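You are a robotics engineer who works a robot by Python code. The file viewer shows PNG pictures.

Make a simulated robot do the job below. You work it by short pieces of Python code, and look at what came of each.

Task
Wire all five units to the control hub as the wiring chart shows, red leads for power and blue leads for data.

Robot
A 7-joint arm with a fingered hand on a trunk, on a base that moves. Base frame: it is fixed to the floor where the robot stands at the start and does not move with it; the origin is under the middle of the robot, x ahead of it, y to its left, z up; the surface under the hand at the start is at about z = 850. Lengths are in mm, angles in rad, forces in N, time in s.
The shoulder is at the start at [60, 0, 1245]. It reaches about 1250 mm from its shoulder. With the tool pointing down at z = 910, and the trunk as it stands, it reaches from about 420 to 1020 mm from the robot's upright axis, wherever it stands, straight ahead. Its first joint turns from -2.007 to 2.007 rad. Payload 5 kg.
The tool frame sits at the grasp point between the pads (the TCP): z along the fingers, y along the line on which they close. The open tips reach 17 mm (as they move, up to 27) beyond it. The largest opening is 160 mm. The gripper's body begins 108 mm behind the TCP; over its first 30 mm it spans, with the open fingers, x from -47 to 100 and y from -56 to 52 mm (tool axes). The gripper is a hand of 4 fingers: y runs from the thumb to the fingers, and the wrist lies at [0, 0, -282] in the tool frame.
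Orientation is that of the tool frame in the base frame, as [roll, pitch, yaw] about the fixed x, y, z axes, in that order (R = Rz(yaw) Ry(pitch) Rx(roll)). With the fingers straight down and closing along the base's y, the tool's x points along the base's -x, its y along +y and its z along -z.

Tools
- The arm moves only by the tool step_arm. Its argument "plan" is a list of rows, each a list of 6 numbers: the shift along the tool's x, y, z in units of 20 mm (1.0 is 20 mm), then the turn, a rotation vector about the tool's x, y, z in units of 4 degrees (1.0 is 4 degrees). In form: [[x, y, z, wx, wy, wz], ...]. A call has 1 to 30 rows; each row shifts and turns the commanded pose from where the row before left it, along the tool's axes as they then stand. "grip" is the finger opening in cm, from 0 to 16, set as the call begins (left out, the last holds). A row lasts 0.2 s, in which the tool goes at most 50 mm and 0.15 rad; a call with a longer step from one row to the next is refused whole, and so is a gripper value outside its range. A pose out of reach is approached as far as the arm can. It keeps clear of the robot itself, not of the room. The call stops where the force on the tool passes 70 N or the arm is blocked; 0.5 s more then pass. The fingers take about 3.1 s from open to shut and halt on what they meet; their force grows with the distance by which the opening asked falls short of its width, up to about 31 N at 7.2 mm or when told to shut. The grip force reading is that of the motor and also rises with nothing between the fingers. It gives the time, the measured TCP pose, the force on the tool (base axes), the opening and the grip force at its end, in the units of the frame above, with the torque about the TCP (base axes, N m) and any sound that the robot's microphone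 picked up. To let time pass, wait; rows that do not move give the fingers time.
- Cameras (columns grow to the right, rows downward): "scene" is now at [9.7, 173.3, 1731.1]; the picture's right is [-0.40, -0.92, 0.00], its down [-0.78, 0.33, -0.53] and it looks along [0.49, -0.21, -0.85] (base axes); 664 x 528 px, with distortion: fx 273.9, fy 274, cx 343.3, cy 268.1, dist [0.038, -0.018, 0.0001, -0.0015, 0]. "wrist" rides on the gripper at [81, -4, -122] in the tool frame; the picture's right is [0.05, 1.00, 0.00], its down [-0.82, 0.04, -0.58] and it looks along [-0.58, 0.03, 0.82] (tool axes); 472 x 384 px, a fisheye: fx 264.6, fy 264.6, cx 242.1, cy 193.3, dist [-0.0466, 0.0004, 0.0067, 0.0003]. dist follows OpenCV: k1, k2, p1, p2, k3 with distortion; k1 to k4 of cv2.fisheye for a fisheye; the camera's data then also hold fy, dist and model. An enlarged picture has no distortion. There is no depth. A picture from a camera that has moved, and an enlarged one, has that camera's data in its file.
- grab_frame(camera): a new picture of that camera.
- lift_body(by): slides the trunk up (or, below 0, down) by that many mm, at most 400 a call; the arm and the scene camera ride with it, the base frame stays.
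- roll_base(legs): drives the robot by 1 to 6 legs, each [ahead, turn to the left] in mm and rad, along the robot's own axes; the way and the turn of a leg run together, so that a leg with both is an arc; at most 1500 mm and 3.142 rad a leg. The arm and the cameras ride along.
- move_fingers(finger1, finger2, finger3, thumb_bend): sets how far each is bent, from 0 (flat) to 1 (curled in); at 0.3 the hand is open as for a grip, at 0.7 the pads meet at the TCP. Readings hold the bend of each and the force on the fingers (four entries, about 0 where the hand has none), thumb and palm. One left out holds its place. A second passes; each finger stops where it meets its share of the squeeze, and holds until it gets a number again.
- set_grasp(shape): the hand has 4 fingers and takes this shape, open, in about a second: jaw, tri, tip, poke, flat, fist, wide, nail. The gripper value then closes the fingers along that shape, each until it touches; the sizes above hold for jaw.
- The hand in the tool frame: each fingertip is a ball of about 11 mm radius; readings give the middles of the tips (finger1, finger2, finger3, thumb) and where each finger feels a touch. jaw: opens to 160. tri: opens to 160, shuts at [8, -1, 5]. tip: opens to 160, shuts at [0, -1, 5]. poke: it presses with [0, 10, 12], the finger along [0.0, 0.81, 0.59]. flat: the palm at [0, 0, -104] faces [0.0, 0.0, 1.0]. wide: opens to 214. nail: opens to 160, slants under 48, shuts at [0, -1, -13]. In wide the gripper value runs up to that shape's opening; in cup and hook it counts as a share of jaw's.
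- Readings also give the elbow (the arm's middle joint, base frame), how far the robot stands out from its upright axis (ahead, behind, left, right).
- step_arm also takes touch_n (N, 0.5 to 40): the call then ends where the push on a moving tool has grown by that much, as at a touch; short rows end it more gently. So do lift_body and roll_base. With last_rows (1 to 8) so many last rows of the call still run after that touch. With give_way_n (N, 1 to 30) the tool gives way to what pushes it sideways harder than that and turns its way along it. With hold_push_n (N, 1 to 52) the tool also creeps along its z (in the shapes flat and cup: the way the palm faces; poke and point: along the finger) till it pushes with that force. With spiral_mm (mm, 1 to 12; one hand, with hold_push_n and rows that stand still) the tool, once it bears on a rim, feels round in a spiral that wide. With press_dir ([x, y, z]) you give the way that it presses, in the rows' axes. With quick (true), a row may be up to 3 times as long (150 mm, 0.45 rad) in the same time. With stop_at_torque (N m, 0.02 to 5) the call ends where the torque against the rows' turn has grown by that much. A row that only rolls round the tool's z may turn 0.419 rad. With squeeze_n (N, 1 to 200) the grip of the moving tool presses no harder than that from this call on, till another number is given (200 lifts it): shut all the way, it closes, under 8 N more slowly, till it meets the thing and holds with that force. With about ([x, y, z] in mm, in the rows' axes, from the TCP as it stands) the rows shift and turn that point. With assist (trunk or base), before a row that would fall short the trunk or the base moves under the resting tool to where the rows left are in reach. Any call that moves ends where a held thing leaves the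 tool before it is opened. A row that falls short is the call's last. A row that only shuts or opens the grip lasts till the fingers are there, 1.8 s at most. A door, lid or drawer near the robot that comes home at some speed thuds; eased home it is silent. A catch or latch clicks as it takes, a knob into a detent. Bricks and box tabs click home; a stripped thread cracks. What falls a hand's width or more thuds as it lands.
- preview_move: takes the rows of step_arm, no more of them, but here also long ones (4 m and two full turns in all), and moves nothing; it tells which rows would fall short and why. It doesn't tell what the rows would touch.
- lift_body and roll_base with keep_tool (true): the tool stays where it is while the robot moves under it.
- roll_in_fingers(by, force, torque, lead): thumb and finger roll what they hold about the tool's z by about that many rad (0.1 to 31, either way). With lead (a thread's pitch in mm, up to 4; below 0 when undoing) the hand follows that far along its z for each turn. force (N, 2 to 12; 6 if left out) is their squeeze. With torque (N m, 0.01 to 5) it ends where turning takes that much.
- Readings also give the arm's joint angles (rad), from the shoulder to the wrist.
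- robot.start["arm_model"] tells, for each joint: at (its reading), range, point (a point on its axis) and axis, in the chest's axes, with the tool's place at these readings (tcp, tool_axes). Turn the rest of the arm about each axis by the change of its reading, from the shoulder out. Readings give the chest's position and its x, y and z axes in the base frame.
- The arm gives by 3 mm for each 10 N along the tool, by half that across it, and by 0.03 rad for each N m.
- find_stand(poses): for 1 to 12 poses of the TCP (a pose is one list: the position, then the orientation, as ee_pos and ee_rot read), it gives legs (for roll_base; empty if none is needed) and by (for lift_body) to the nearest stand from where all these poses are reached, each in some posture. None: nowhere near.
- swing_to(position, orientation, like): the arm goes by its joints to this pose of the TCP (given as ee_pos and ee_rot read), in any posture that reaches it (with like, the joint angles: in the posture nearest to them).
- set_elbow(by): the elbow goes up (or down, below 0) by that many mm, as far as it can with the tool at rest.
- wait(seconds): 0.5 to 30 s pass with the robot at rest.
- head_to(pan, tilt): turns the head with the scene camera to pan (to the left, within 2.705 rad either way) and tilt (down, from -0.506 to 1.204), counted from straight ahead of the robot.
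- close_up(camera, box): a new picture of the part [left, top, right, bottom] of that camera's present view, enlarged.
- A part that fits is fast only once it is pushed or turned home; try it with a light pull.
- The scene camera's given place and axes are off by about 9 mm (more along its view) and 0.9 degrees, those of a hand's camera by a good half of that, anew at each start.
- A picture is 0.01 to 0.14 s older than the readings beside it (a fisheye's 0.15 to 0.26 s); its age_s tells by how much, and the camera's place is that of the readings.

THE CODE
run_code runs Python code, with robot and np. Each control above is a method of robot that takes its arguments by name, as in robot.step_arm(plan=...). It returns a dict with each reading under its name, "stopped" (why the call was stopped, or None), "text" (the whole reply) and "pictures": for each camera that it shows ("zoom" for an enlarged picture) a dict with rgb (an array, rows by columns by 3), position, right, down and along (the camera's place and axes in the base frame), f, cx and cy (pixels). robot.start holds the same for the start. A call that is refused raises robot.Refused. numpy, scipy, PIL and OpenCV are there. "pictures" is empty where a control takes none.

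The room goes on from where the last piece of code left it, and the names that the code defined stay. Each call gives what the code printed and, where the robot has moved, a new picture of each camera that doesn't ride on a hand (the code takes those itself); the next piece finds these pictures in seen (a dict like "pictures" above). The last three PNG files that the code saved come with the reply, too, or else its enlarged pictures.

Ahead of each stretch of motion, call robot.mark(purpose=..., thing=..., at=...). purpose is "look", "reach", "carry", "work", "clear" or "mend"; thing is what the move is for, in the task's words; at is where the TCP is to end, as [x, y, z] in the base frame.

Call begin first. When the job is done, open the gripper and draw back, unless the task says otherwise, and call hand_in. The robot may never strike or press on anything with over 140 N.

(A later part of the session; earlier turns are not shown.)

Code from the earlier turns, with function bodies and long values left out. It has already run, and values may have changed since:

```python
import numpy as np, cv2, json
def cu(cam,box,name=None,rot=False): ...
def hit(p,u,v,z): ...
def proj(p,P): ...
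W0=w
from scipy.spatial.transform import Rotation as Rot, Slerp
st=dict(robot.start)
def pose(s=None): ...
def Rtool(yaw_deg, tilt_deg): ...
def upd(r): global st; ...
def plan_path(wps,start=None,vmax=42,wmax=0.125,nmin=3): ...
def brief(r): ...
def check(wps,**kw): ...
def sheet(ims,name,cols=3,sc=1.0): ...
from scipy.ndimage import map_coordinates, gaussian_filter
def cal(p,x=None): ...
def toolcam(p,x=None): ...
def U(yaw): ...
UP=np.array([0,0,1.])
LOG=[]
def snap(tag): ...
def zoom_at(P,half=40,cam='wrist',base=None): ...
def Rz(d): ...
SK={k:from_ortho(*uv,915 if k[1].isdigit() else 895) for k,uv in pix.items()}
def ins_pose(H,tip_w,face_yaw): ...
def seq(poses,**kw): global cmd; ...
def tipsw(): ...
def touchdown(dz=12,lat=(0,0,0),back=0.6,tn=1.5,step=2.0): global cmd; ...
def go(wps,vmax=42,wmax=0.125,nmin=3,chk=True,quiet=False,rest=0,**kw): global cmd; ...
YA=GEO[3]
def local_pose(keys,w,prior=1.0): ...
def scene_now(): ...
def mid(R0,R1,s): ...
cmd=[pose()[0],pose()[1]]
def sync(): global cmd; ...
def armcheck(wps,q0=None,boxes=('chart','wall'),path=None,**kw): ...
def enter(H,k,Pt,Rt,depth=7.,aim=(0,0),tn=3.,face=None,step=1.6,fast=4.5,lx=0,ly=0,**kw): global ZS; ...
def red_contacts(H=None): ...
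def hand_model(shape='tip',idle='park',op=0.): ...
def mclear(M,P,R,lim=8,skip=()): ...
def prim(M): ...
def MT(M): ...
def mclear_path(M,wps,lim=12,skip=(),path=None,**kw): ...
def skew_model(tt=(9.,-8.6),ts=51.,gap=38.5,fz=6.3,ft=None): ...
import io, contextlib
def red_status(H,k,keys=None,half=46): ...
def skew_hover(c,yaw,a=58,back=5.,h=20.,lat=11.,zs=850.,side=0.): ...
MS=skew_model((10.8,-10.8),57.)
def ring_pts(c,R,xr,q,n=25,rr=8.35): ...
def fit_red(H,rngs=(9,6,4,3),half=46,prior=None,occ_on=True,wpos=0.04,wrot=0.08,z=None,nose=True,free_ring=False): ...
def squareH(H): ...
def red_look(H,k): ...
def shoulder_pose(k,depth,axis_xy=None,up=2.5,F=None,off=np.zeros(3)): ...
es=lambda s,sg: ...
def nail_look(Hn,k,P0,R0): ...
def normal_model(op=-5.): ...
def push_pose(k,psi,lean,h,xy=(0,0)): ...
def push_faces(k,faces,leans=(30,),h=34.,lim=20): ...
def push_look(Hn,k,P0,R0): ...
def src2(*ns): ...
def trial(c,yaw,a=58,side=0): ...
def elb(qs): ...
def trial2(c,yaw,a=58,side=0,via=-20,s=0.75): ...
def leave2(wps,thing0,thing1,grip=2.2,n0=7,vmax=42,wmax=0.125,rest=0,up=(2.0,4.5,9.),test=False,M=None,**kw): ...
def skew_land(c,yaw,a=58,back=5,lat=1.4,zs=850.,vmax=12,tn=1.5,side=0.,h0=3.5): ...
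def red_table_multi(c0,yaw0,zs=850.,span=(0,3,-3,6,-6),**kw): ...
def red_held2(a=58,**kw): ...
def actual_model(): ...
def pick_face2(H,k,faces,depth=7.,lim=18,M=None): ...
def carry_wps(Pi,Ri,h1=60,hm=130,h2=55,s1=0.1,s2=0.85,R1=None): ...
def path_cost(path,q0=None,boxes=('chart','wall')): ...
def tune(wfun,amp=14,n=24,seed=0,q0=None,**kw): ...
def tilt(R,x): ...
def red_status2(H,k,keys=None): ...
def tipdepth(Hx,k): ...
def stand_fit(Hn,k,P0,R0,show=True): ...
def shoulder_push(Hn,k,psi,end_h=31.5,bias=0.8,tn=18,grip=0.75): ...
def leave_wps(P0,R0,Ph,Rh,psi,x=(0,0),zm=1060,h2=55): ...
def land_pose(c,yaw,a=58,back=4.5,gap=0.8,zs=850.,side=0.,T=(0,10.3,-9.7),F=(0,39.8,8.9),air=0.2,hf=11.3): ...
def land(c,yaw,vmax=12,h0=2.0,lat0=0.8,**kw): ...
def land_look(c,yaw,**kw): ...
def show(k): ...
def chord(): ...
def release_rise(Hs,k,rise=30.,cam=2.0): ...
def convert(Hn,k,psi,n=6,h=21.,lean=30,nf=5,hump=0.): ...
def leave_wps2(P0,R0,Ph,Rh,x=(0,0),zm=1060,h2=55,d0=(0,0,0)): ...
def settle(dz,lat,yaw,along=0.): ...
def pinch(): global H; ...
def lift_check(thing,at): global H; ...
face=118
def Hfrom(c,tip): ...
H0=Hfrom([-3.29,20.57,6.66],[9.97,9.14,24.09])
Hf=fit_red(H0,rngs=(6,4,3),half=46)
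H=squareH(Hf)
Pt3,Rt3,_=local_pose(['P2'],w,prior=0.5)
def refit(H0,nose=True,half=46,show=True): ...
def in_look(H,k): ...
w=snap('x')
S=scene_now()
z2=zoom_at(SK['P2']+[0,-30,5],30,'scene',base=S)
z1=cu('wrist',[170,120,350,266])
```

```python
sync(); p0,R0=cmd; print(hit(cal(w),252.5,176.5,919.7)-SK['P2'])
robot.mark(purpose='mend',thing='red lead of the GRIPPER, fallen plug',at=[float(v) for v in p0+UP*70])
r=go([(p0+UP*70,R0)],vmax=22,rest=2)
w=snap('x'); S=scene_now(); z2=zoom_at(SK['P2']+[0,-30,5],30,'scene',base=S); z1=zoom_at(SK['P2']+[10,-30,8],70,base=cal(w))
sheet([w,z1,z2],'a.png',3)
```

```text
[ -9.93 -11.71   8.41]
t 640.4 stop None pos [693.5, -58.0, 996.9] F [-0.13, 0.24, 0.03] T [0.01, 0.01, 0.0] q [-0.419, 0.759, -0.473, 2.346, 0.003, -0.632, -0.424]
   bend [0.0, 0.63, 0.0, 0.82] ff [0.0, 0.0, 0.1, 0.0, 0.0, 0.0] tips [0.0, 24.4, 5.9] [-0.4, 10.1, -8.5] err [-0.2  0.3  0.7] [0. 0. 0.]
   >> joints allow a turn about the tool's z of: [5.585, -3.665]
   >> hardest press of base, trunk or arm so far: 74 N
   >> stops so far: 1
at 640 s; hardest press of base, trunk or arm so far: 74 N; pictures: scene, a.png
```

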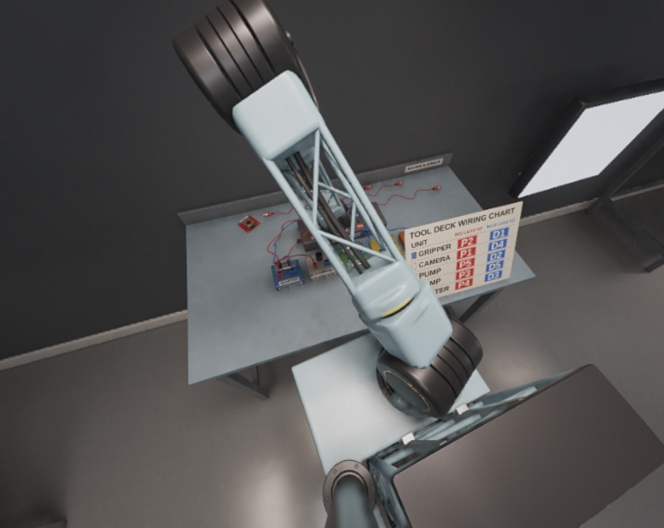

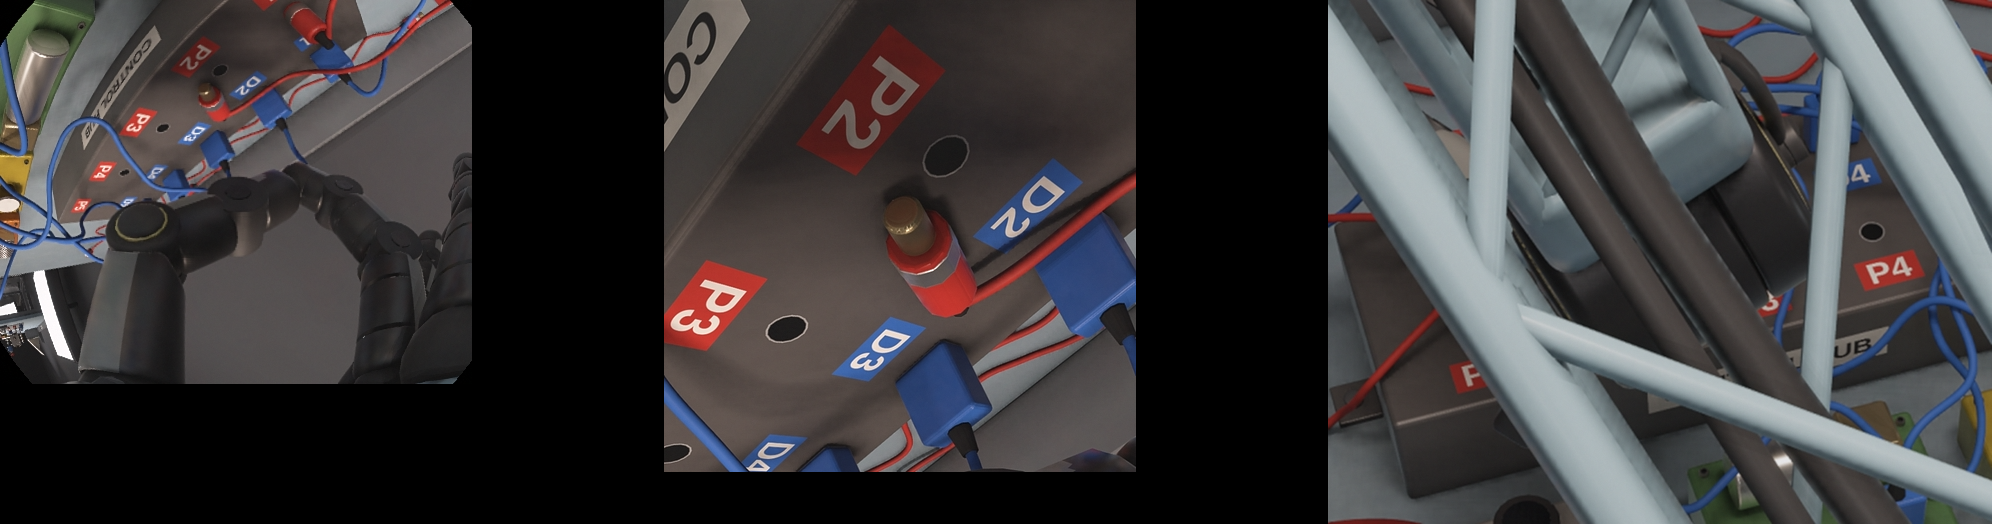

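```python
Wc=cal(w); n_=hit(Wc,205,89,919.7); b_=hit(Wc,222,118,919.7); print(n_,b_); y0=np.degrees(np.arctan2(*(n_-b_)[[1,0]])); c0=n_-24.7*U(y0); print(c0,y0)
cH,yH,Hq=red_table_multi(c0,y0,zs=911.3,span=(0,2,-2)); sheet([Hq['im']],'a.png',1,1.5)
ML=skew_model((8.,-8.5),ft=(54.,7.)); MC=skew_model((7.,-8.),ft=(38.,9.))
def worst(M,P,R,lim=25,skipn=()):
    o={k:v for k,v in mclear(MT(M),P,R,lim=lim).items() if k not in skipn}; k=min(o,key=o.get) if o else None
    return (o[k],k) if o else (lim,None)
for a in (0,15,25,35,42,50,58):
    print(a,[(s,)+worst(ML,*land_pose(cH,yH,a=a,zs=911.3,side=s),skipn=('f2/hub','thumb/hub')) for s in (-30,-15,0,15,30)])
```

```text
[700.84 -62.79 919.7 ] [739.23 -86.08 919.7 ]
[721.96 -75.6  919.7 ] 148.76329706828864
[(57, [723.6, -74.3, 918.2], np.float64(150.0)), (56, [723.5, -74.2, 918.3], np.float64(150.0)), (56, [723.5, -74.2, 918.3], np.float64(150.0)), (56, [723.5, -74.2, 918.3], np.float64(150.0))]
0 [(-30, 6.6, 'f2/plugD2'), (-15, 9.0, 'f2/plugD2'), (0, 14.2, 'f2/plugD2'), (15, 20.7, 'f2/plugD2'), (30, 9.7, 'thumb/plugD4')]
15 [(-30, 4.1, 'f2/plugD2'), (-15, 5.7, 'f2/plugD2'), (0, 9.7, 'f2/bootD2'), (15, 15.6, 'f2/bootD2'), (30, 3.3, 'thumb/bootD4')]
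25 [(-30, 2.3, 'f2/plugD2'), (-15, 2.2, 'f2/plugD2'), (0, 4.5, 'f2/bootD2'), (15, 9.4, 'f2/bootD2'), (30, -1.0, 'thumb/bootD4')]
35 [(-30, 1.1, 'f2/plugD2'), (-15, -1.3, 'f2/plugD2'), (0, 0.4, 'f2/bootD2'), (15, 2.8, 'f2/bootD2'), (30, -5.0, 'thumb/bootD4')]
42 [(-30, 1.1, 'f2/plugD2'), (-15, -3.8, 'f2/plugD2'), (0, -1.6, 'f2/bootD2'), (15, -1.3, 'f2/bootD2'), (30, -7.7, 'thumb/bootD4')]
50 [(-30, 1.5, 'f2/plugD2'), (-15, -5.6, 'f2/plugD2'), (0, -5.4, 'f2/plugD2'), (15, -4.5, 'f2/bootD2'), (30, -9.5, 'thumb/bootD4')]
58 [(-30, -6.7, 'f2/bootD3'), (-15, -7.9, 'palm/bootD4'), (0, -9.7, 'f2/plugD2'), (15, -7.8, 'thumb/bootD4'), (30, -14.3, 'thumb/plugD4')]
at 640 s; hardest press of base, trunk or arm so far: 74 N; pictures: a.png
```

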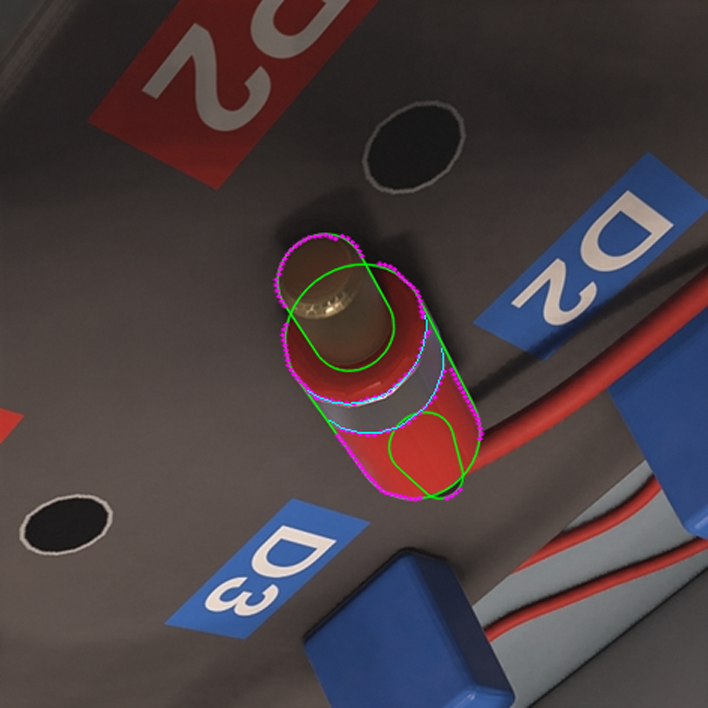

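```python
wl=[L['w'] for L in LOG if L['tag']=='in P2'][-1]; A=cal(wl); B=cal(w)
def redmask(p):
    im=np.asarray(p['rgb']).astype(float); return gaussian_filter(((im[...,0]-im[...,1])/(im.mean(2)+20)),0.8)
mA=redmask(wl)
for uv in ((232,111),(245,103),(260,93),(275,81),(295,74),(320,72),(345,66)):
    hs=np.arange(0,50,1.); X=np.array([hit(B,*uv,911.3+h) for h in hs]); ua=proj(A,X); sc=map_coordinates(mA,[ua[:,1],ua[:,0]],order=1); k=int(np.argmax(sc))
    print(uv,'h',hs[k],'score %.2f'%sc[k],X[k].round(),' if h=8:',X[8].round())
sheet([wl,w],'a.png',2,1.6)
```

```text
(232, 111) h 14.0 score 0.12 [734. -72. 925.]  if h=8: [743. -77. 919.]
(245, 103) h 1.0 score 0.08 [757. -70. 912.]  if h=8: [747. -65. 919.]
(260, 93) h 4.0 score 0.09 [757. -53. 915.]  if h=8: [751. -51. 919.]
(275, 81) h 2.0 score 0.84 [762. -38. 913.]  if h=8: [753. -35. 919.]
(295, 74) h 4.0 score 0.85 [771. -22. 915.]  if h=8: [764. -21. 919.]
(320, 72) h 21.0 score 0.63 [765.  -4. 932.]  if h=8: [788.  -6. 919.]
(345, 66) h 2.0 score 1.06 [821.  15. 913.]  if h=8: [809.  15. 919.]
at 640 s; hardest press of base, trunk or arm so far: 74 N; pictures: a.png
```

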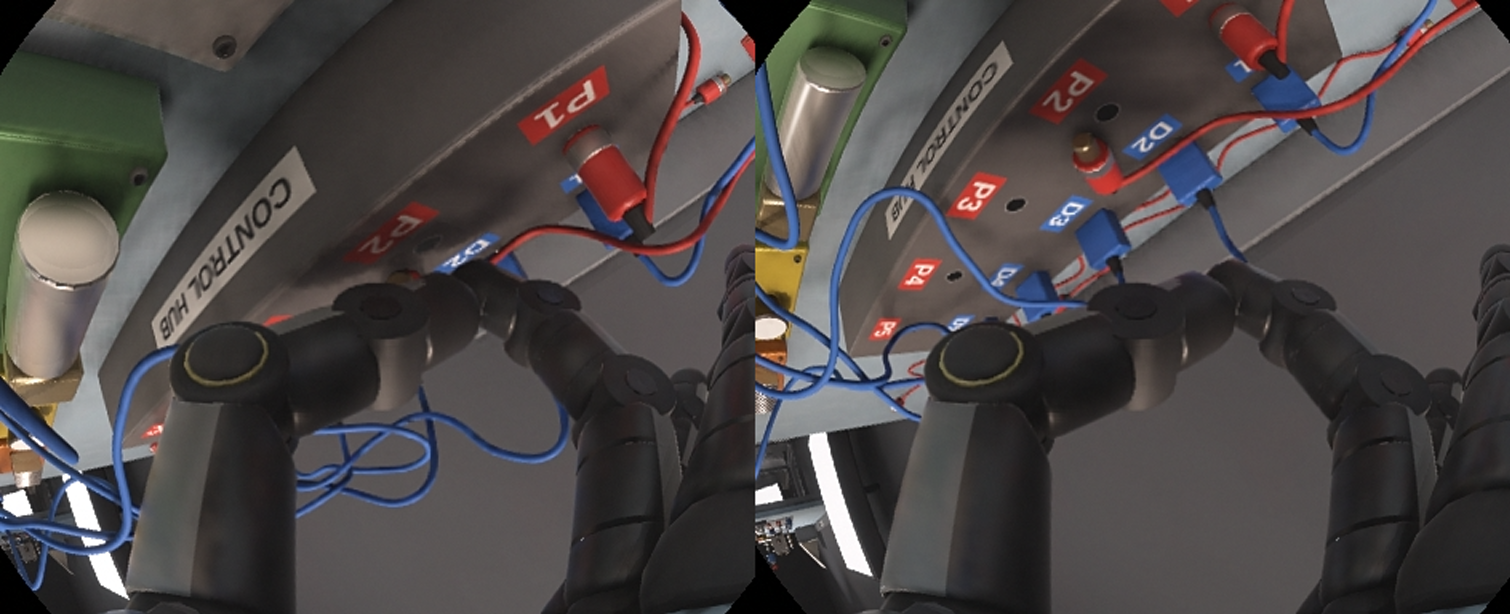

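```python
cH=np.array([722.8,-74.8,919.7]); yH=150.
MNL=hand_model('nail','park',op=5.)
for yaw in (140,150,160):
  for roll in (0,4):
    R=Rot.from_rotvec(-np.radians(roll)*U(yaw)).as_matrix()@Rtool(yaw,0); P=cH*[1,1,0]+UP*(911.3+12.7)-R@MNL[3]
    print(yaw,roll,dict(sorted(mclear(MNL,P,R,lim=16).items(),key=lambda x:x[1])[:7]))
Rn=Rtool(yH,0); Pn=cH*[1,1,0]+UP*(911.3+12.7)-Rn@MNL[3]
sync(); wps=[(Pn+85*UP,Rn)]; print(check(wps+[(Pn,Rn)])); armcheck(wps+[(Pn,Rn)]);
```

```text
140 0 {'f1/plugD1': -4.8, 'thumb/hub': 0.4, 'f2/plugD2': 1.3, 'f2/hub': 1.7, 'f1/bootD1': 2.0, 'f1/hub': 3.7, 'f2/bootD2': 9.2}
140 4 {'f1/plugD1': -1.9, 'thumb/hub': -1.3, 'f2/plugD2': 1.5, 'f1/bootD1': 2.6, 'f2/hub': 3.4, 'f2/bootD2': 8.8, 'f1/hub': 12.4}
150 0 {'thumb/hub': 0.4, 'f2/hub': 1.7, 'f1/hub': 3.7, 'f3/hub': 5.8, 'f3/plugD1': 7.0, 'f3/bootD1': 8.0, 'f2/plugD2': 10.1}
150 4 {'thumb/hub': -1.3, 'f2/hub': 3.4, 'f3/bootD1': 8.6, 'f3/plugD1': 9.3, 'f2/plugD2': 10.1, 'f1/hub': 12.4, 'f1/bootP1': 13.0}
160 0 {'f3/plugD1': -8.3, 'f3/bootD1': -8.1, 'f1/bootP1': -2.9, 'thumb/hub': 0.4, 'f1/plugP1': 1.4, 'f2/hub': 1.7, 'f1/hub': 3.7}
160 4 {'f3/bootD1': -6.7, 'f3/plugD1': -5.4, 'thumb/hub': -1.3, 'f1/bootP1': 0.5, 'f2/hub': 3.4, 'f1/plugP1': 5.6, 'f1/hub': 12.4}
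every row is in reach
arm axis distances {} end q [ 0.35  0.91  0.33  1.77 -0.51  0.55 -0.75] elbow [ 457. -133. 1567.]
at 640 s; hardest press of base, trunk or arm so far: 74 N; pictures: scene
```

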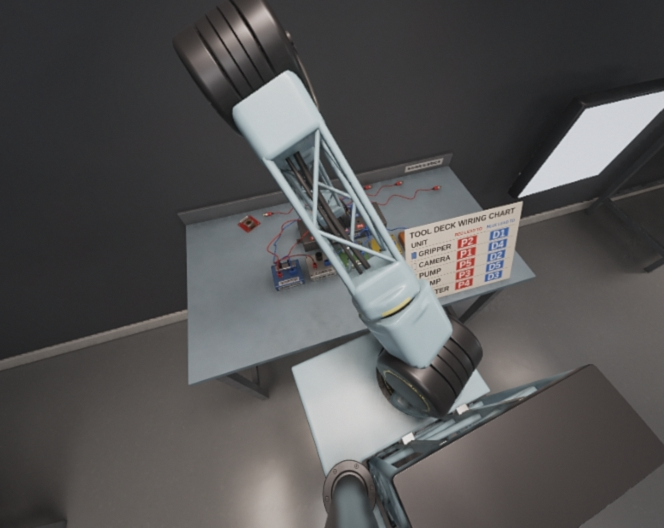

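```python
Rn=Rot.from_rotvec(-np.radians(0.5)*U(yH)).as_matrix()@Rtool(149.5,3); Pn=cH*[1,1,0]+1.0*U(yH)+UP*(911.3+12.7)-Rn@MNL[3]
robot.mark(purpose='mend',thing='red lead of the GRIPPER, fallen plug: pinch it from above',at=[float(v) for v in Pn])
r=go([(Pn+88*UP,Rn)],vmax=30,wmax=0.125)
r=upd(robot.set_grasp(shape='nail')); print(r['opening'],r['fingertips'])
p0=cmd[0].copy(); hs=[86,83,79,75,71,67,63,59,54,48,41,34,29,27,27]
r=seq([(Pn+h*UP,Rn) for h in hs],grip=2.8,squeeze_n=9); print(r['opening'],r['fingertips'])
w=snap('x'); c1,y1,Hq=red_table_multi(cH,yH,zs=911.3,span=(0,2,-2)); sheet([w,Hq['im']],'a.png',2)
```

```text
t 643.0 stop None pos [722.6, -74.2, 1000.6] F [0.2, -0.2, -0.2] T [-0.02, -0.05, -0.01] q [0.443, 0.801, 0.435, 1.765, -0.433, 0.714, -0.824]
   bend [0.0, 0.63, 0.0, 0.82] ff [0.1, 0.0, 0.1, 0.0, 0.0, 0.0] tips [0.0, 24.4, 5.9] [0.2, 10.2, -9.0] err [ 0.68 -1.2   1.37] [-0.04 -0.27  0.3 ]
   >> joints allow a turn about the tool's z of: [4.887, -2.618]
   >> hardest press of base, trunk or arm so far: 74 N
   >> stops so far: 1
159.7 [[30.1, 124.8, -14.7], [0.6, 88.8, 7.1], [-29.4, 125.0, -15.7], [-0.4, -82.9, 7.4]]
t 647.0 stop None pos [722.7, -73.9, 937.7] F [0.5, 0.7, -0.4] T [0.02, 0.04, 0.02] q [0.408, 0.888, 0.387, 1.752, -0.466, 0.634, -0.801]
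   bend [0.01, 0.68, 0.01, 0.53] ff [0.1, 0.0, 0.1, 0.0, 0.0, 0.1] tips [-0.2, 25.3, -11.9] [0.1, -26.6, -14.5] err [ 0.78 -0.9  -0.53] [-0.01 -0.22  0.18]
   >> joints allow a turn about the tool's z of: [4.887, -2.618]
   >> hardest press of base, trunk or arm so far: 74 N
   >> stops so far: 1
29.9 [[30.1, 124.8, -14.7], [-0.2, 25.3, -11.9], [-29.4, 125.0, -15.7], [0.1, -26.6, -14.5]]
[(112, [723.5, -75.0, 916.4], np.float64(150.0)), (111, [723.5, -75.0, 916.4], np.float64(150.0)), (111, [723.5, -75.0, 916.4], np.float64(150.0)), (111, [723.5, -75.0, 916.4], np.float64(150.0))]
at 647 s; hardest press of base, trunk or arm so far: 74 N; pictures: scene, a.png
```

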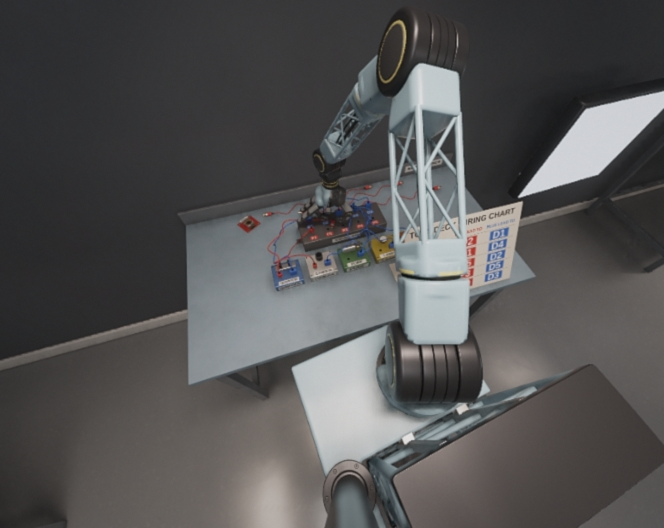

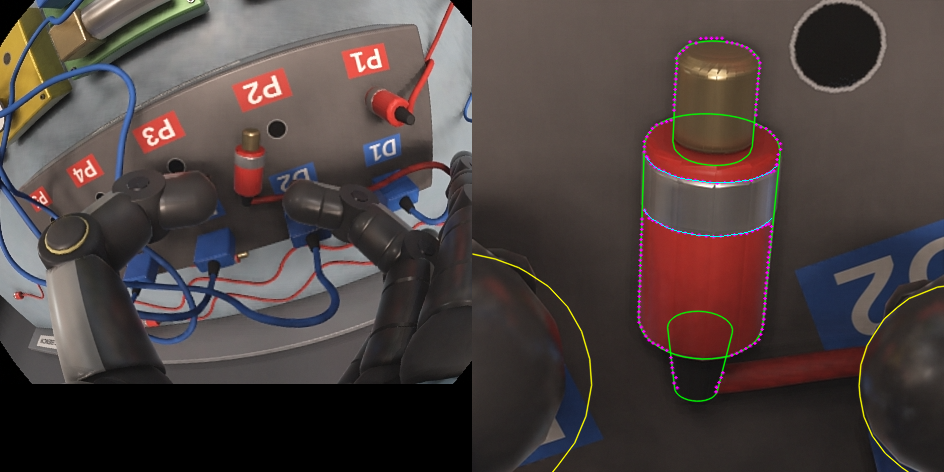

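```python
Pn2=np.array([722.3,-74.4,0])+0.5*U(yH)+UP*(911.3+12.7)-Rn@np.array([0,-1,-12.8]); off=(pose()[0]-cmd[0])*[0.5,0.5,0]
r=seq(plan_path([(Pn2+4*UP-off,Rn)],vmax=10))
r=touchdown(9,back=0.0,step=1.4,tn=1.8); print('tips z',tipsw()[:,2]-911.3)
if (tipsw()[3,2]-911.3)<15.5:
    r=upd(robot.step_arm(plan=[[0,0,0,0,0,0]]*3,grip=0,squeeze_n=10,hold_push_n=3)); sync(); brief(r); print('tips z',tipsw()[:,2]-911.3,r['opening'],r['grasp_force'])
w=snap('x'); sheet([w,cu('wrist',[200,130,300,230])],'a.png',2)
```

```text
t 648.3 stop None pos [721.4, -72.3, 915.6] F [-0.3, -0.5, 0.0] T [0.06, -0.05, 0.04] q [0.394, 0.923, 0.37, 1.745, -0.478, 0.604, -0.792]
   bend [0.01, 0.68, 0.01, 0.54] ff [0.1, 0.0, 0.1, 0.0, 0.0, 0.0] tips [-0.2, 25.3, -11.9] [0.1, -26.6, -14.5] err [-0.06  0.1   0.37] [ 0.04 -0.25  0.18]
   >> joints allow a turn about the tool's z of: [5.061, -2.618]
   >> hardest press of base, trunk or arm so far: 74 N
   >> stops so far: 1
t 650.5 stop None pos [721.7, -73.7, 909.6] F [-0.19, -0.28, 0.91] T [0.0, 0.04, 0.01] q [0.391, 0.934, 0.365, 1.742, -0.48, 0.595, -0.791]
   bend [0.0, 0.68, 0.01, 0.53] ff [0.0, 0.0, 0.1, 0.0, 0.7, 0.0] tips [-0.2, 25.3, -11.9] [-0.2, -26.0, -14.8] err [0. 0. 0.] [-0.01 -0.22  0.18]
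   >> touch: [-, -, -, [-0.8, -25.8, -1.9]]
   >> joints allow a turn about the tool's z of: [5.061, -2.618]
   >> a touch in row 6; it went on from row 8
   >> hardest press of base, trunk or arm so far: 74 N
   >> stops so far: 1
tips z [15.78 10.44 13.86 12.8 ]
t 652.2 stop None pos [721.9, -71.2, 908.8] F [0.17, 0.46, 3.17] T [0.56, -0.24, -0.06] q [0.4, 0.932, 0.374, 1.745, -0.476, 0.588, -0.796]
   bend [0.09, 0.73, 0.09, 0.57] ff [0.5, 6.9, 1.0, 0.0, 7.5, 0.0] tips [-0.1, 14.8, -12.8] [-0.3, -19.7, -15.3] err [0. 0. 0.] [0. 0. 0.]
   >> touch: [[29.1, 113.7, 4.5], [1.1, 7.1, -9.8], [-28.1, 114.9, 0.5], [-2.0, -10.6, -11.3]]
   >> joints allow a turn about the tool's z of: [5.061, -2.618]
   >> hardest press of base, trunk or arm so far: 74 N
   >> stops so far: 1
tips z [ 7.47 10.64  6.64 12.28] 11.8 9.9
at 652 s; hardest press of base, trunk or arm so far: 74 N; pictures: scene, a.png
```

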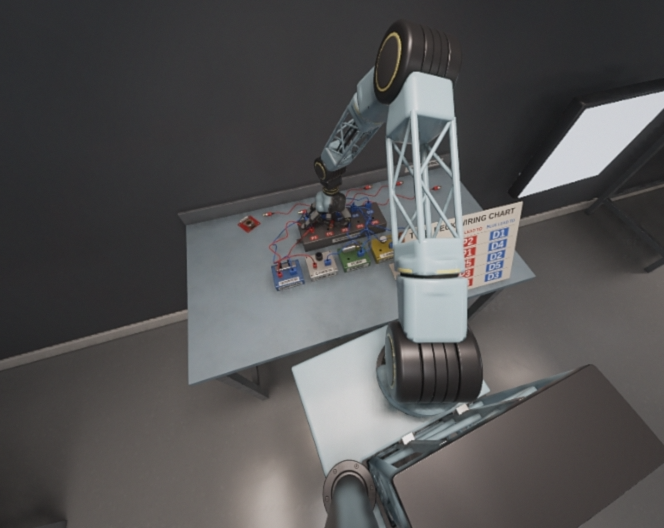

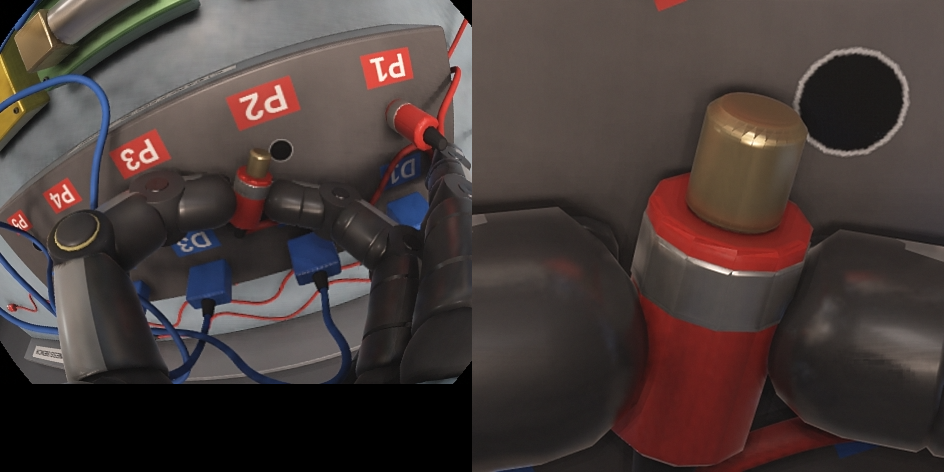

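```python
yT=60.; cT=np.array([775.,400.,858.4]); RT=Rtool(yT,2); PT=cT*[1,1,0]+UP*(850+12.7)-RT@np.array([0,-1,-12.8])
robot.mark(purpose='mend',thing='red lead of the GRIPPER, fallen plug: to the open table',at=[float(v) for v in PT])
p0,R0=cmd[0].copy(),cmd[1]
r=seq([(p0+UP*h,R0) for h in (4,11,20,32)]); 
ok=st['finger forces'][1]>3
wps=[(p0+UP*95,mid(R0,RT,0.04)),(np.array([735,130,1030]),mid(R0,RT,0.5)),(PT+UP*55-45*U(yT),mid(R0,RT,0.97)),(PT+UP*6,RT)]
print(check(wps,vmax=28)); armcheck(wps,vmax=28); print(mclear_path(MNL,wps,lim=20,vmax=28))
if ok:
    r=go(wps,vmax=28,wmax=0.12,rest=1); w=snap('x'); S=scene_now(); sheet([w,zoom_at(cT-[40,80,0],50,'scene',base=S)],'a.png',2)
```

```text
t 653.6 stop None pos [722.0, -73.0, 938.7] F [0.1, 0.2, -0.4] T [0.0, 0.01, -0.02] q [0.407, 0.888, 0.387, 1.751, -0.459, 0.639, -0.805]
   bend [0.15, 0.73, 0.26, 0.57] ff [0.0, 8.0, 0.1, 0.0, 8.2, 0.0] tips [-0.1, 14.8, -12.8] [0.6, -19.8, -14.6] err [ 0.1 -1.8 -2.1] [-0.5   0.62 -0.08]
   >> touch: [-, [1.0, 6.6, -10.6], -, [-1.2, -9.5, -12.1]]
   >> joints allow a turn about the tool's z of: [4.887, -2.618]
   >> hardest press of base, trunk or arm so far: 74 N
   >> stops so far: 1
every row is in reach
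arm axis distances {} end q [-0.51  1.16 -0.    1.26  0.03  0.69  1.  ] elbow [ 475.  229. 1454.]
Traceback (most recent call last):
  File "code385", line 7, in <module>
    print(check(wps,vmax=28)); armcheck(wps,vmax=28); print(mclear_path(MNL,wps,lim=20,vmax=28))
                                                            ~~~~~~~~~~~^^^^^^^^^^^^^^^^^^^^^^^^
  File "code278", line 9, in mclear_path
    for k,m in mclear(MT(M),p,R,lim,skip).items():
                      ~~^^^
  File "code278", line 5, in MT
    def MT(M): return M['ks'],M['pt'],M['rad'],M['G']
                      ~^^^^^^
TypeError: tuple indices must be integers or slices, not str
at 654 s; hardest press of base, trunk or arm so far: 74 N; pictures: scene
```

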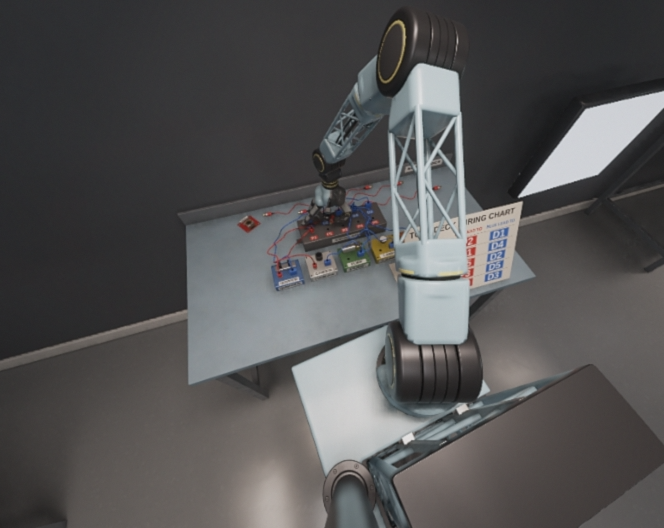

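```python
print(st['fingertips'],st['bend'])
MD=dict(ks=MNL[0],pt=MNL[1],rad=MNL[2],G=MNL[3]); print(mclear_path(MD,wps,lim=25,vmax=28))
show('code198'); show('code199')
```

```text
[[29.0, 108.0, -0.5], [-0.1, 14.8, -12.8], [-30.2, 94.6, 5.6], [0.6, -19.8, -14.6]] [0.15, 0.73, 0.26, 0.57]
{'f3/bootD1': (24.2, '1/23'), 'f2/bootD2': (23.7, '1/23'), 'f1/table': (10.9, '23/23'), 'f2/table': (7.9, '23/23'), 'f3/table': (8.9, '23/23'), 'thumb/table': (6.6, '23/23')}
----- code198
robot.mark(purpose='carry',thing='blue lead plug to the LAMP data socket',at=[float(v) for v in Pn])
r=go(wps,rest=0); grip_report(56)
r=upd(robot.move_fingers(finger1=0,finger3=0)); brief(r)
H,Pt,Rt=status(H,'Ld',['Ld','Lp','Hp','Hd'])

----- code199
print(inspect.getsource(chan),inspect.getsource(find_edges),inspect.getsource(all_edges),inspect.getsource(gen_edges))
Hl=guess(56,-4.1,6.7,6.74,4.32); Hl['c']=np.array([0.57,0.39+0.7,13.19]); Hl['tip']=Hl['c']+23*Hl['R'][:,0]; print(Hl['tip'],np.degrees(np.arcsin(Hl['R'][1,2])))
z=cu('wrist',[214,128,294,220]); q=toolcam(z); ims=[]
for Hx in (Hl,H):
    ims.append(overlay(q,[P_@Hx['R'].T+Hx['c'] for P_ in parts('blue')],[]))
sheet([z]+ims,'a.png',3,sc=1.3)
at 654 s; hardest press of base, trunk or arm so far: 74 N; pictures: none, as the robot has not moved
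```

```python
wps=[(p0+UP*100,R0),(np.array([735,130,1035]),mid(R0,RT,0.5)),(PT+UP*75-55*U(yT),mid(R0,RT,0.97)),(PT+UP*36-10*U(yT),RT)]
r=go(wps,vmax=28,wmax=0.12)
if not r['stopped']:
    r=upd(robot.move_fingers(finger1=0,finger3=0)); brief(r); print(r['fingertips'])
    w=snap('x'); S=scene_now(); sheet([w,zoom_at(cT-[40,80,0],50,'scene',base=S)],'a.png',2)
```

```text
t 658.7 stop None pos [772.7, 389.6, 877.9] F [0.2, -0.4, -0.5] T [0.03, 0.01, -0.02] q [-0.501, 1.117, -0.007, 1.292, 0.03, 0.719, 1.0]
   bend [0.15, 0.73, 0.26, 0.57] ff [0.0, 7.8, 0.0, 0.1, 8.0, 0.0] tips [-0.1, 14.8, -12.8] [0.6, -19.8, -14.6] err [ 1.61 -1.63 -8.01] [-0.64  0.6   0.05]
   >> touch: [-, [1.0, 6.3, -10.4], -, [-1.6, -9.9, -11.3]]
   >> joints allow a turn about the tool's z of: [2.443, -4.712]
   >> hardest press of base, trunk or arm so far: 74 N
   >> stops so far: 1
t 659.6 stop None pos [772.4, 389.6, 878.0] F [0.21, 0.23, -0.21] T [0.03, -0.01, 0.02] q [-0.499, 1.115, -0.005, 1.295, 0.03, 0.716, 0.998]
   bend [0.17, 0.73, 0.15, 0.57] ff [0.1, 7.7, 0.0, 0.1, 8.0, 0.0] tips [-0.1, 14.8, -12.8] [0.6, -19.8, -14.6] err [ 1.31 -1.63 -7.91] [-0.54  0.55  0.05]
   >> touch: [-, [0.9, 6.7, -10.4], -, [-2.1, -9.7, -12.5]]
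   >> hardest press of base, trunk or arm so far: 74 N
   >> stops so far: 1
[[29.2, 103.6, 0.8], [-0.1, 14.8, -12.8], [-29.2, 109.5, -4.6], [0.6, -19.8, -14.6]]
at 660 s; hardest press of base, trunk or arm so far: 74 N; pictures: scene, a.png
```

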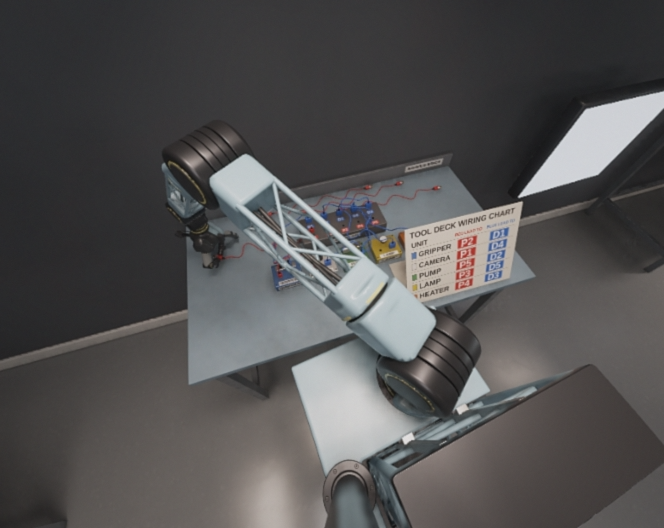

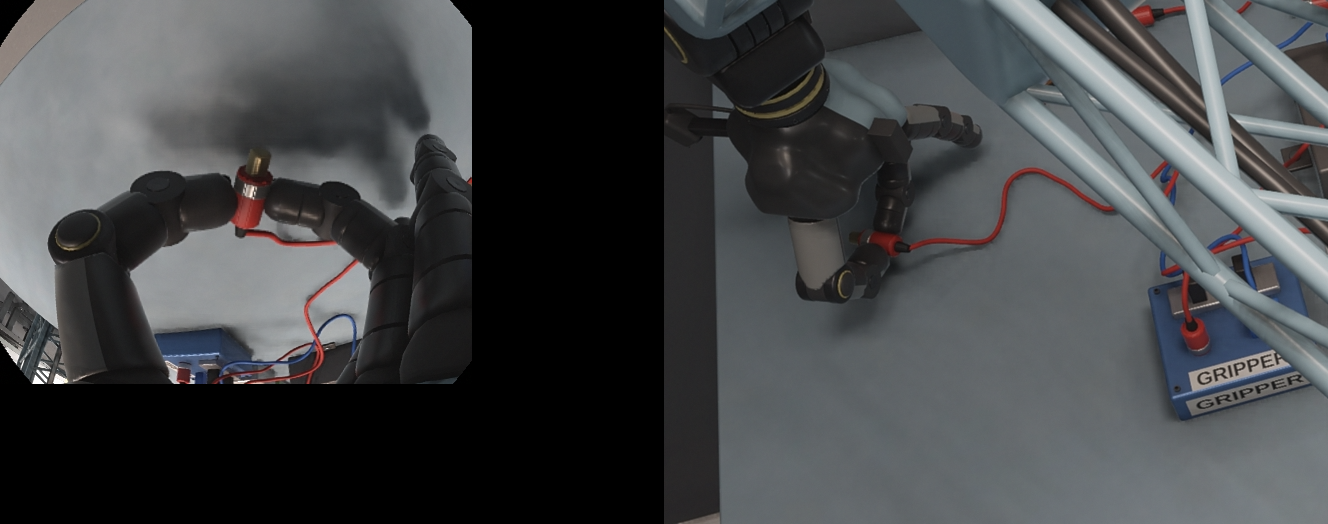

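```python
sync(); P,R=pose(); Gt=np.array([0,-1.5,-10.]); g0=P+R@Gt; R1=Rot.from_rotvec(-np.radians(7.5)*U(yT)).as_matrix()@R
g1=g0*[1,1,0]+8*U(yT)+UP*(858.4+3.0)
poses=[(g0+(g1-g0)*s-mid(R,R1,min(1,s*1.5))@Gt,mid(R,R1,min(1,s*1.5))) for s in (0.25,0.55,0.82,1.0)]
r=seq(poses); print('tips z',tipsw()[:,2]-850)
r=touchdown(5,back=0.0,step=1.2,tn=1.5); print('tips z',tipsw()[:,2]-850)
w=snap('x'); sheet([w],'a.png',1)
```

```text
t 660.8 stop None pos [777.6, 395.5, 852.0] F [1.0, -0.7, 0.5] T [-0.01, -0.05, -0.01] q [-0.602, 1.145, -0.105, 1.318, -0.014, 0.606, 1.098]
   bend [0.17, 0.73, 0.13, 0.57] ff [0.0, 7.8, 0.0, 0.1, 8.1, 0.0] tips [-0.1, 14.8, -12.8] [0.6, -19.8, -14.6] err [ 0.08 -0.38  0.33] [-0.13  0.19 -0.28]
   >> touch: [-, [0.9, 6.9, -9.8], -, [-2.5, -10.1, -12.4]]
   >> joints allow a turn about the tool's z of: [2.443, -4.712]
   >> hardest press of base, trunk or arm so far: 74 N
   >> stops so far: 1
tips z [14.71 16.55 20.74 14.01]
t 662.1 stop None pos [777.7, 396.3, 849.3] F [-0.26, -0.46, 0.37] T [0.0, 0.04, 0.02] q [-0.6, 1.148, -0.103, 1.314, -0.014, 0.606, 1.096]
   bend [0.17, 0.73, 0.13, 0.57] ff [0.0, 8.4, 0.2, 0.0, 9.5, 0.0] tips [-0.1, 14.8, -12.8] [-0.8, -20.2, -15.6] err [0. 0. 0.] [-0.13  0.19 -0.22]
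   >> touch: [-, [0.8, 6.9, -10.4], -, [-0.4, -11.0, -10.9]]
   >> joints allow a turn about the tool's z of: [2.443, -4.712]
   >> a touch in row 3; it went on from row 6
   >> hardest press of base, trunk or arm so far: 74 N
   >> stops so far: 1
tips z [12.01 13.85 18.04 12.23]
at 662 s; hardest press of base, trunk or arm so far: 74 N; pictures: scene, a.png
```

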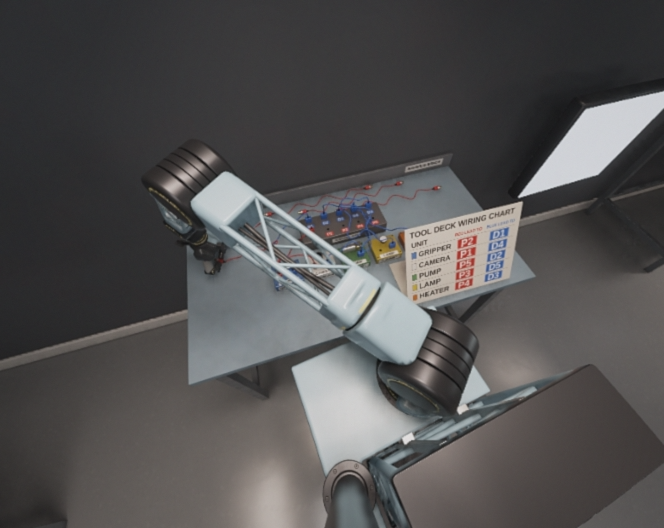

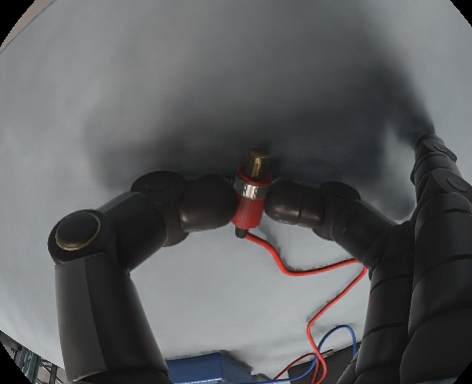

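```python
p0,R0=cmd[0].copy(),cmd[1]
r=seq([(p0+UP*h,R0) for h in (0.5,1,1.5,5,16,32,48,56)],grip=2.6,squeeze_n=30)
r=upd(robot.set_grasp(shape='tip')); print(r['opening'])
w=snap('x'); g=hit(cal(w),*proj(cal(w),p0*[1,1,0]+[0,0,858.4])[0],858.4)
c1,y1,Hq=red_table_multi(p0*[1,1,0]+[0,0,858.4],54.,span=(0,4,-4,8,-8)); sheet([w,Hq['im']],'a.png',2)
```

```text
t 665.1 stop None pos [777.6, 396.4, 907.8] F [-0.3, -0.1, -0.2] T [-0.02, 0.0, 0.02] q [-0.606, 1.061, -0.108, 1.353, -0.012, 0.653, 1.089]
   bend [0.01, 0.69, 0.01, 0.54] ff [0.1, 0.1, 0.1, 0.1, 0.0, 0.1] tips [-0.5, 23.3, -12.0] [0.4, -26.7, -14.4] err [-0.1  0.1  2.5] [-0.19  0.09 -0.22]
   >> joints allow a turn about the tool's z of: [2.443, -4.712]
   >> hardest press of base, trunk or arm so far: 74 N
   >> stops so far: 1
158.5
[(135, [774.2, 397.6, 858.1], np.float64(53.2)), (125, [774.2, 397.6, 858.1], np.float64(53.2)), (102, [773.6, 396.2, 856.4], np.float64(52.5)), (-130, [786.1, 398.0, 858.7], np.float64(55.4))]
at 666 s; hardest press of base, trunk or arm so far: 74 N; pictures: scene, a.png
```

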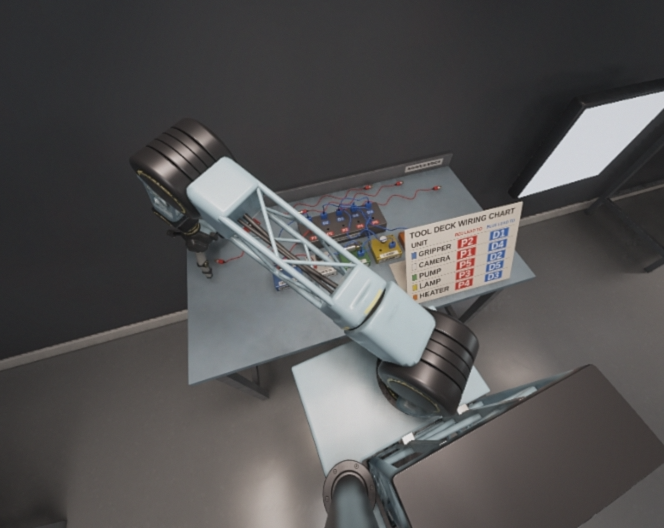

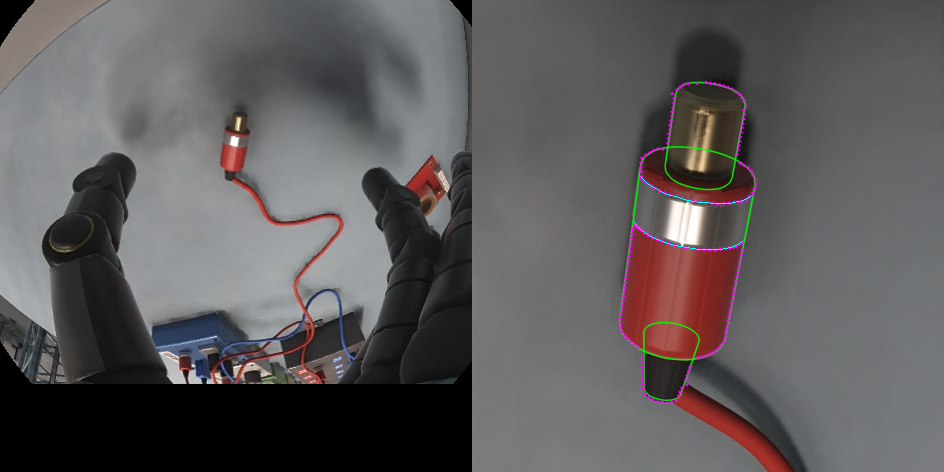

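```python
sync(); c1=np.array([774.2,397.6,858.4]); y1=53.2
LP=dict(air=-0.5,hf=10.6,back=5.0,gap=1.2)
Pl,Rl=land_pose(c1,y1,**LP); Ph=Pl+30*UP+10*U(y1+90); P0,R0=cmd
wps=[((P0+Ph)/2*[1,1,0]+UP*925,mid(R0,Rl,0.5)),(Ph+UP*18,mid(R0,Rl,0.97)),(Ph,Rl)]
print(check(wps+[(Pl,Rl)]),mclear(MT(MS),Pl,Rl,lim=30)); armcheck(wps+[(Pl,Rl)]); print(len(plan_path(wps,wmax=0.095)))
robot.mark(purpose='mend',thing='red lead of the GRIPPER, free plug: grip it anew',at=[float(v) for v in Pl])
r=go(wps,wmax=0.095,grip=2.2,rest=1); print(r['opening'])
w=snap('x'); c2,y2,Hq=red_table_multi(c1,y1,span=(0,2,-2)); im0=Hq['im']
r=upd(robot.move_fingers(finger1=0,finger3=0,thumb_bend=0.82,finger2=0.485)); brief(r)
w=snap('x'); c3,y3,Hq=red_table_multi(c1,y1,span=(0,2,-2)); sheet([w,im0,Hq['im']],'a.png',3)
```

```text
every row is in reach {'f2/table': 1.5, 'f3/table': 6.5, 'thumb/table': 0.6, 'palm/table': 10.9}
arm axis distances {} end q [-0.69  1.19 -0.1   1.86  0.22 -0.96  1.37] elbow [ 432.  301. 1440.]
13
t 669.3 stop None pos [748.0, 423.8, 882.8] F [0.1, -0.1, -0.1] T [0.0, 0.04, -0.02] q [-0.7, 1.126, -0.089, 1.906, 0.239, -0.951, 1.347]
   bend [0.01, 0.66, 0.03, 0.63] ff [0.0, 0.0, 0.0, 0.0, 0.0, 0.0] tips [-0.2, 18.4, 6.0] [-0.5, -25.3, 4.9] err [-1.1  -0.38 -2.3 ] [-0.11 -0.03  0.12]
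   >> joints allow a turn about the tool's z of: [3.142, -2.967]
   >> hardest press of base, trunk or arm so far: 74 N
   >> stops so far: 1
24.4
[(59, [775.0, 396.9, 853.4], np.float64(53.0)), (59, [775.0, 396.9, 853.4], np.float64(53.0)), (59, [775.0, 396.9, 853.3], np.float64(53.0)), (57, [775.0, 396.9, 853.3], np.float64(53.1))]
t 670.5 stop None pos [748.0, 423.7, 883.3] F [-0.1, -0.13, -0.04] T [0.02, -0.03, -0.02] q [-0.7, 1.126, -0.089, 1.904, 0.239, -0.951, 1.347]
   bend [0.0, 0.48, 0.01, 0.82] ff [0.1, 0.0, 0.0, 0.0, 0.0, 0.1] tips [0.1, 53.8, 5.7] [0.6, 10.7, -9.7] err [-1.1  -0.48 -1.8 ] [-0.11 -0.03  0.12]
   >> hardest press of base, trunk or arm so far: 74 N
   >> stops so far: 1
[(68, [774.0, 397.1, 855.6], np.float64(53.0)), (67, [774.0, 397.1, 855.6], np.float64(53.1)), (67, [774.0, 397.1, 855.6], np.float64(53.1)), (67, [774.0, 397.1, 855.6], np.float64(53.1))]
at 671 s; hardest press of base, trunk or arm so far: 74 N; pictures: scene, a.png
```

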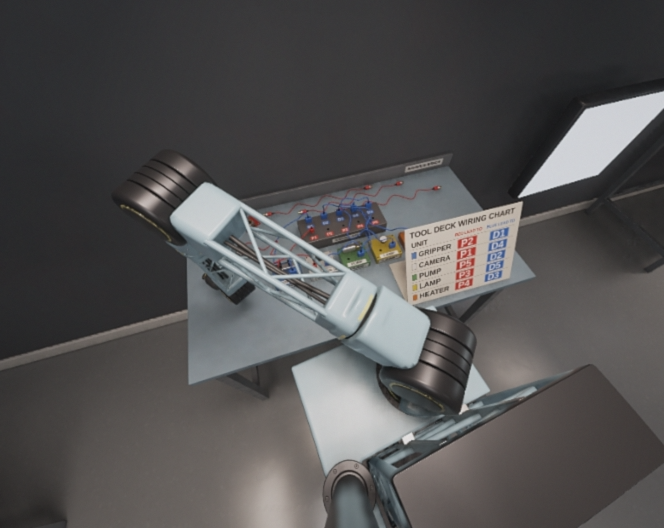

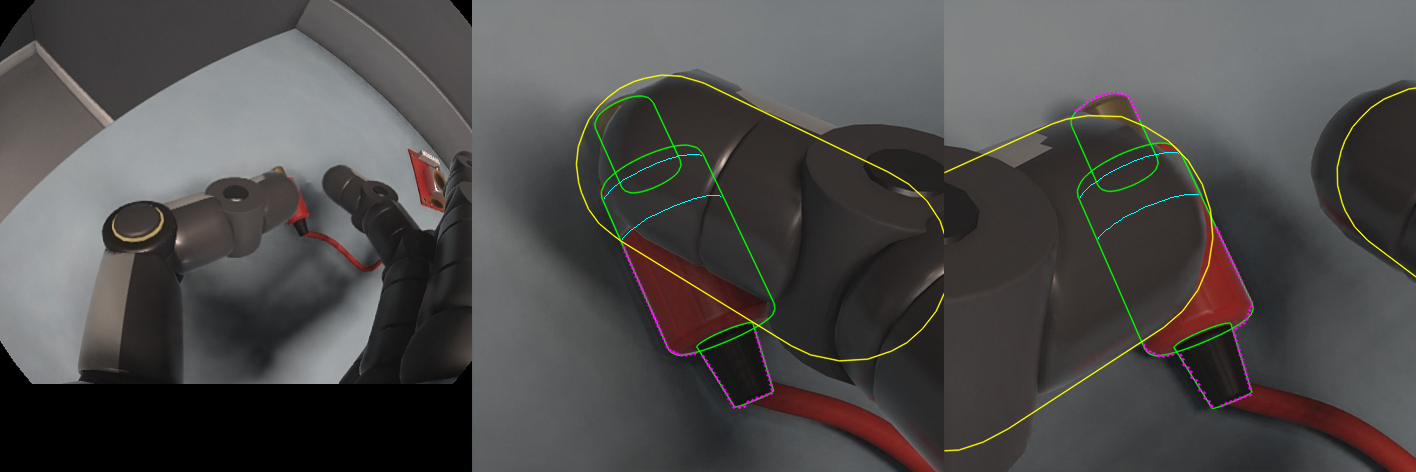

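```python
c1=np.array([773.8,397.0,858.4]); y1=53.1
r=land(c1,y1,h0=1.6,**LP); c4,y4=land_look(c1,y1)
```

```text
clearance {'f2/table': 1.5, 'f3/table': 6.5, 'thumb/table': 0.6}
t 671.6 stop None pos [758.1, 418.6, 858.1] F [0.1, 0.0, 0.7] T [-0.03, 0.02, -0.03] q [-0.688, 1.18, -0.096, 1.862, 0.222, -0.962, 1.363]
   bend [0.0, 0.48, 0.01, 0.82] ff [0.1, 0.1, 0.1, 0.1, 0.0, 0.0] tips [0.1, 53.8, 5.7] [0.0, 10.1, -10.9] err [ 0.9   0.01 -0.39] [-0.18 -0.05  0.3 ]
   >> joints allow a turn about the tool's z of: [3.142, -2.793]
   >> hardest press of base, trunk or arm so far: 74 N
   >> stops so far: 1
t 672.4 stop None pos [754.5, 418.2, 854.4] F [-1.0, -0.2, 1.3] T [0.01, 0.02, -0.02] q [-0.689, 1.187, -0.096, 1.861, 0.223, -0.965, 1.363]
   bend [0.0, 0.48, 0.01, 0.82] ff [0.0, 0.0, 0.1, 0.1, 0.8, 0.0] tips [0.1, 53.8, 5.7] [0.0, 10.1, -10.9] err [-1.72  0.3  -1.07] [-0.18 -0.05  0.3 ]
   >> touch: [-, -, -, [-7.8, 4.6, -1.5]]
   >> joints allow a turn about the tool's z of: [3.142, -2.793]
   >> hardest press of base, trunk or arm so far: 74 N
   >> stops so far: 1
nail over table -1.2 closed finger z 10.0 tips z [67.4 15.  17.4 12. ]
red: c [-0.7  26.84  6.81] tip [12.41 17.63 25.61] axis [ 0.53 -0.37  0.76] med 0.35 [63, 41, 34] [19, 25] ring 
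   lying at [773.02 397.8  857.17] yaw 53.1 pitch -0.0
1 along -10.5 lat -23.6 up 7.8
3 along -6.9 lat 22.9 up 4.8
at 672 s; hardest press of base, trunk or arm so far: 74 N; pictures: scene, a.png
```

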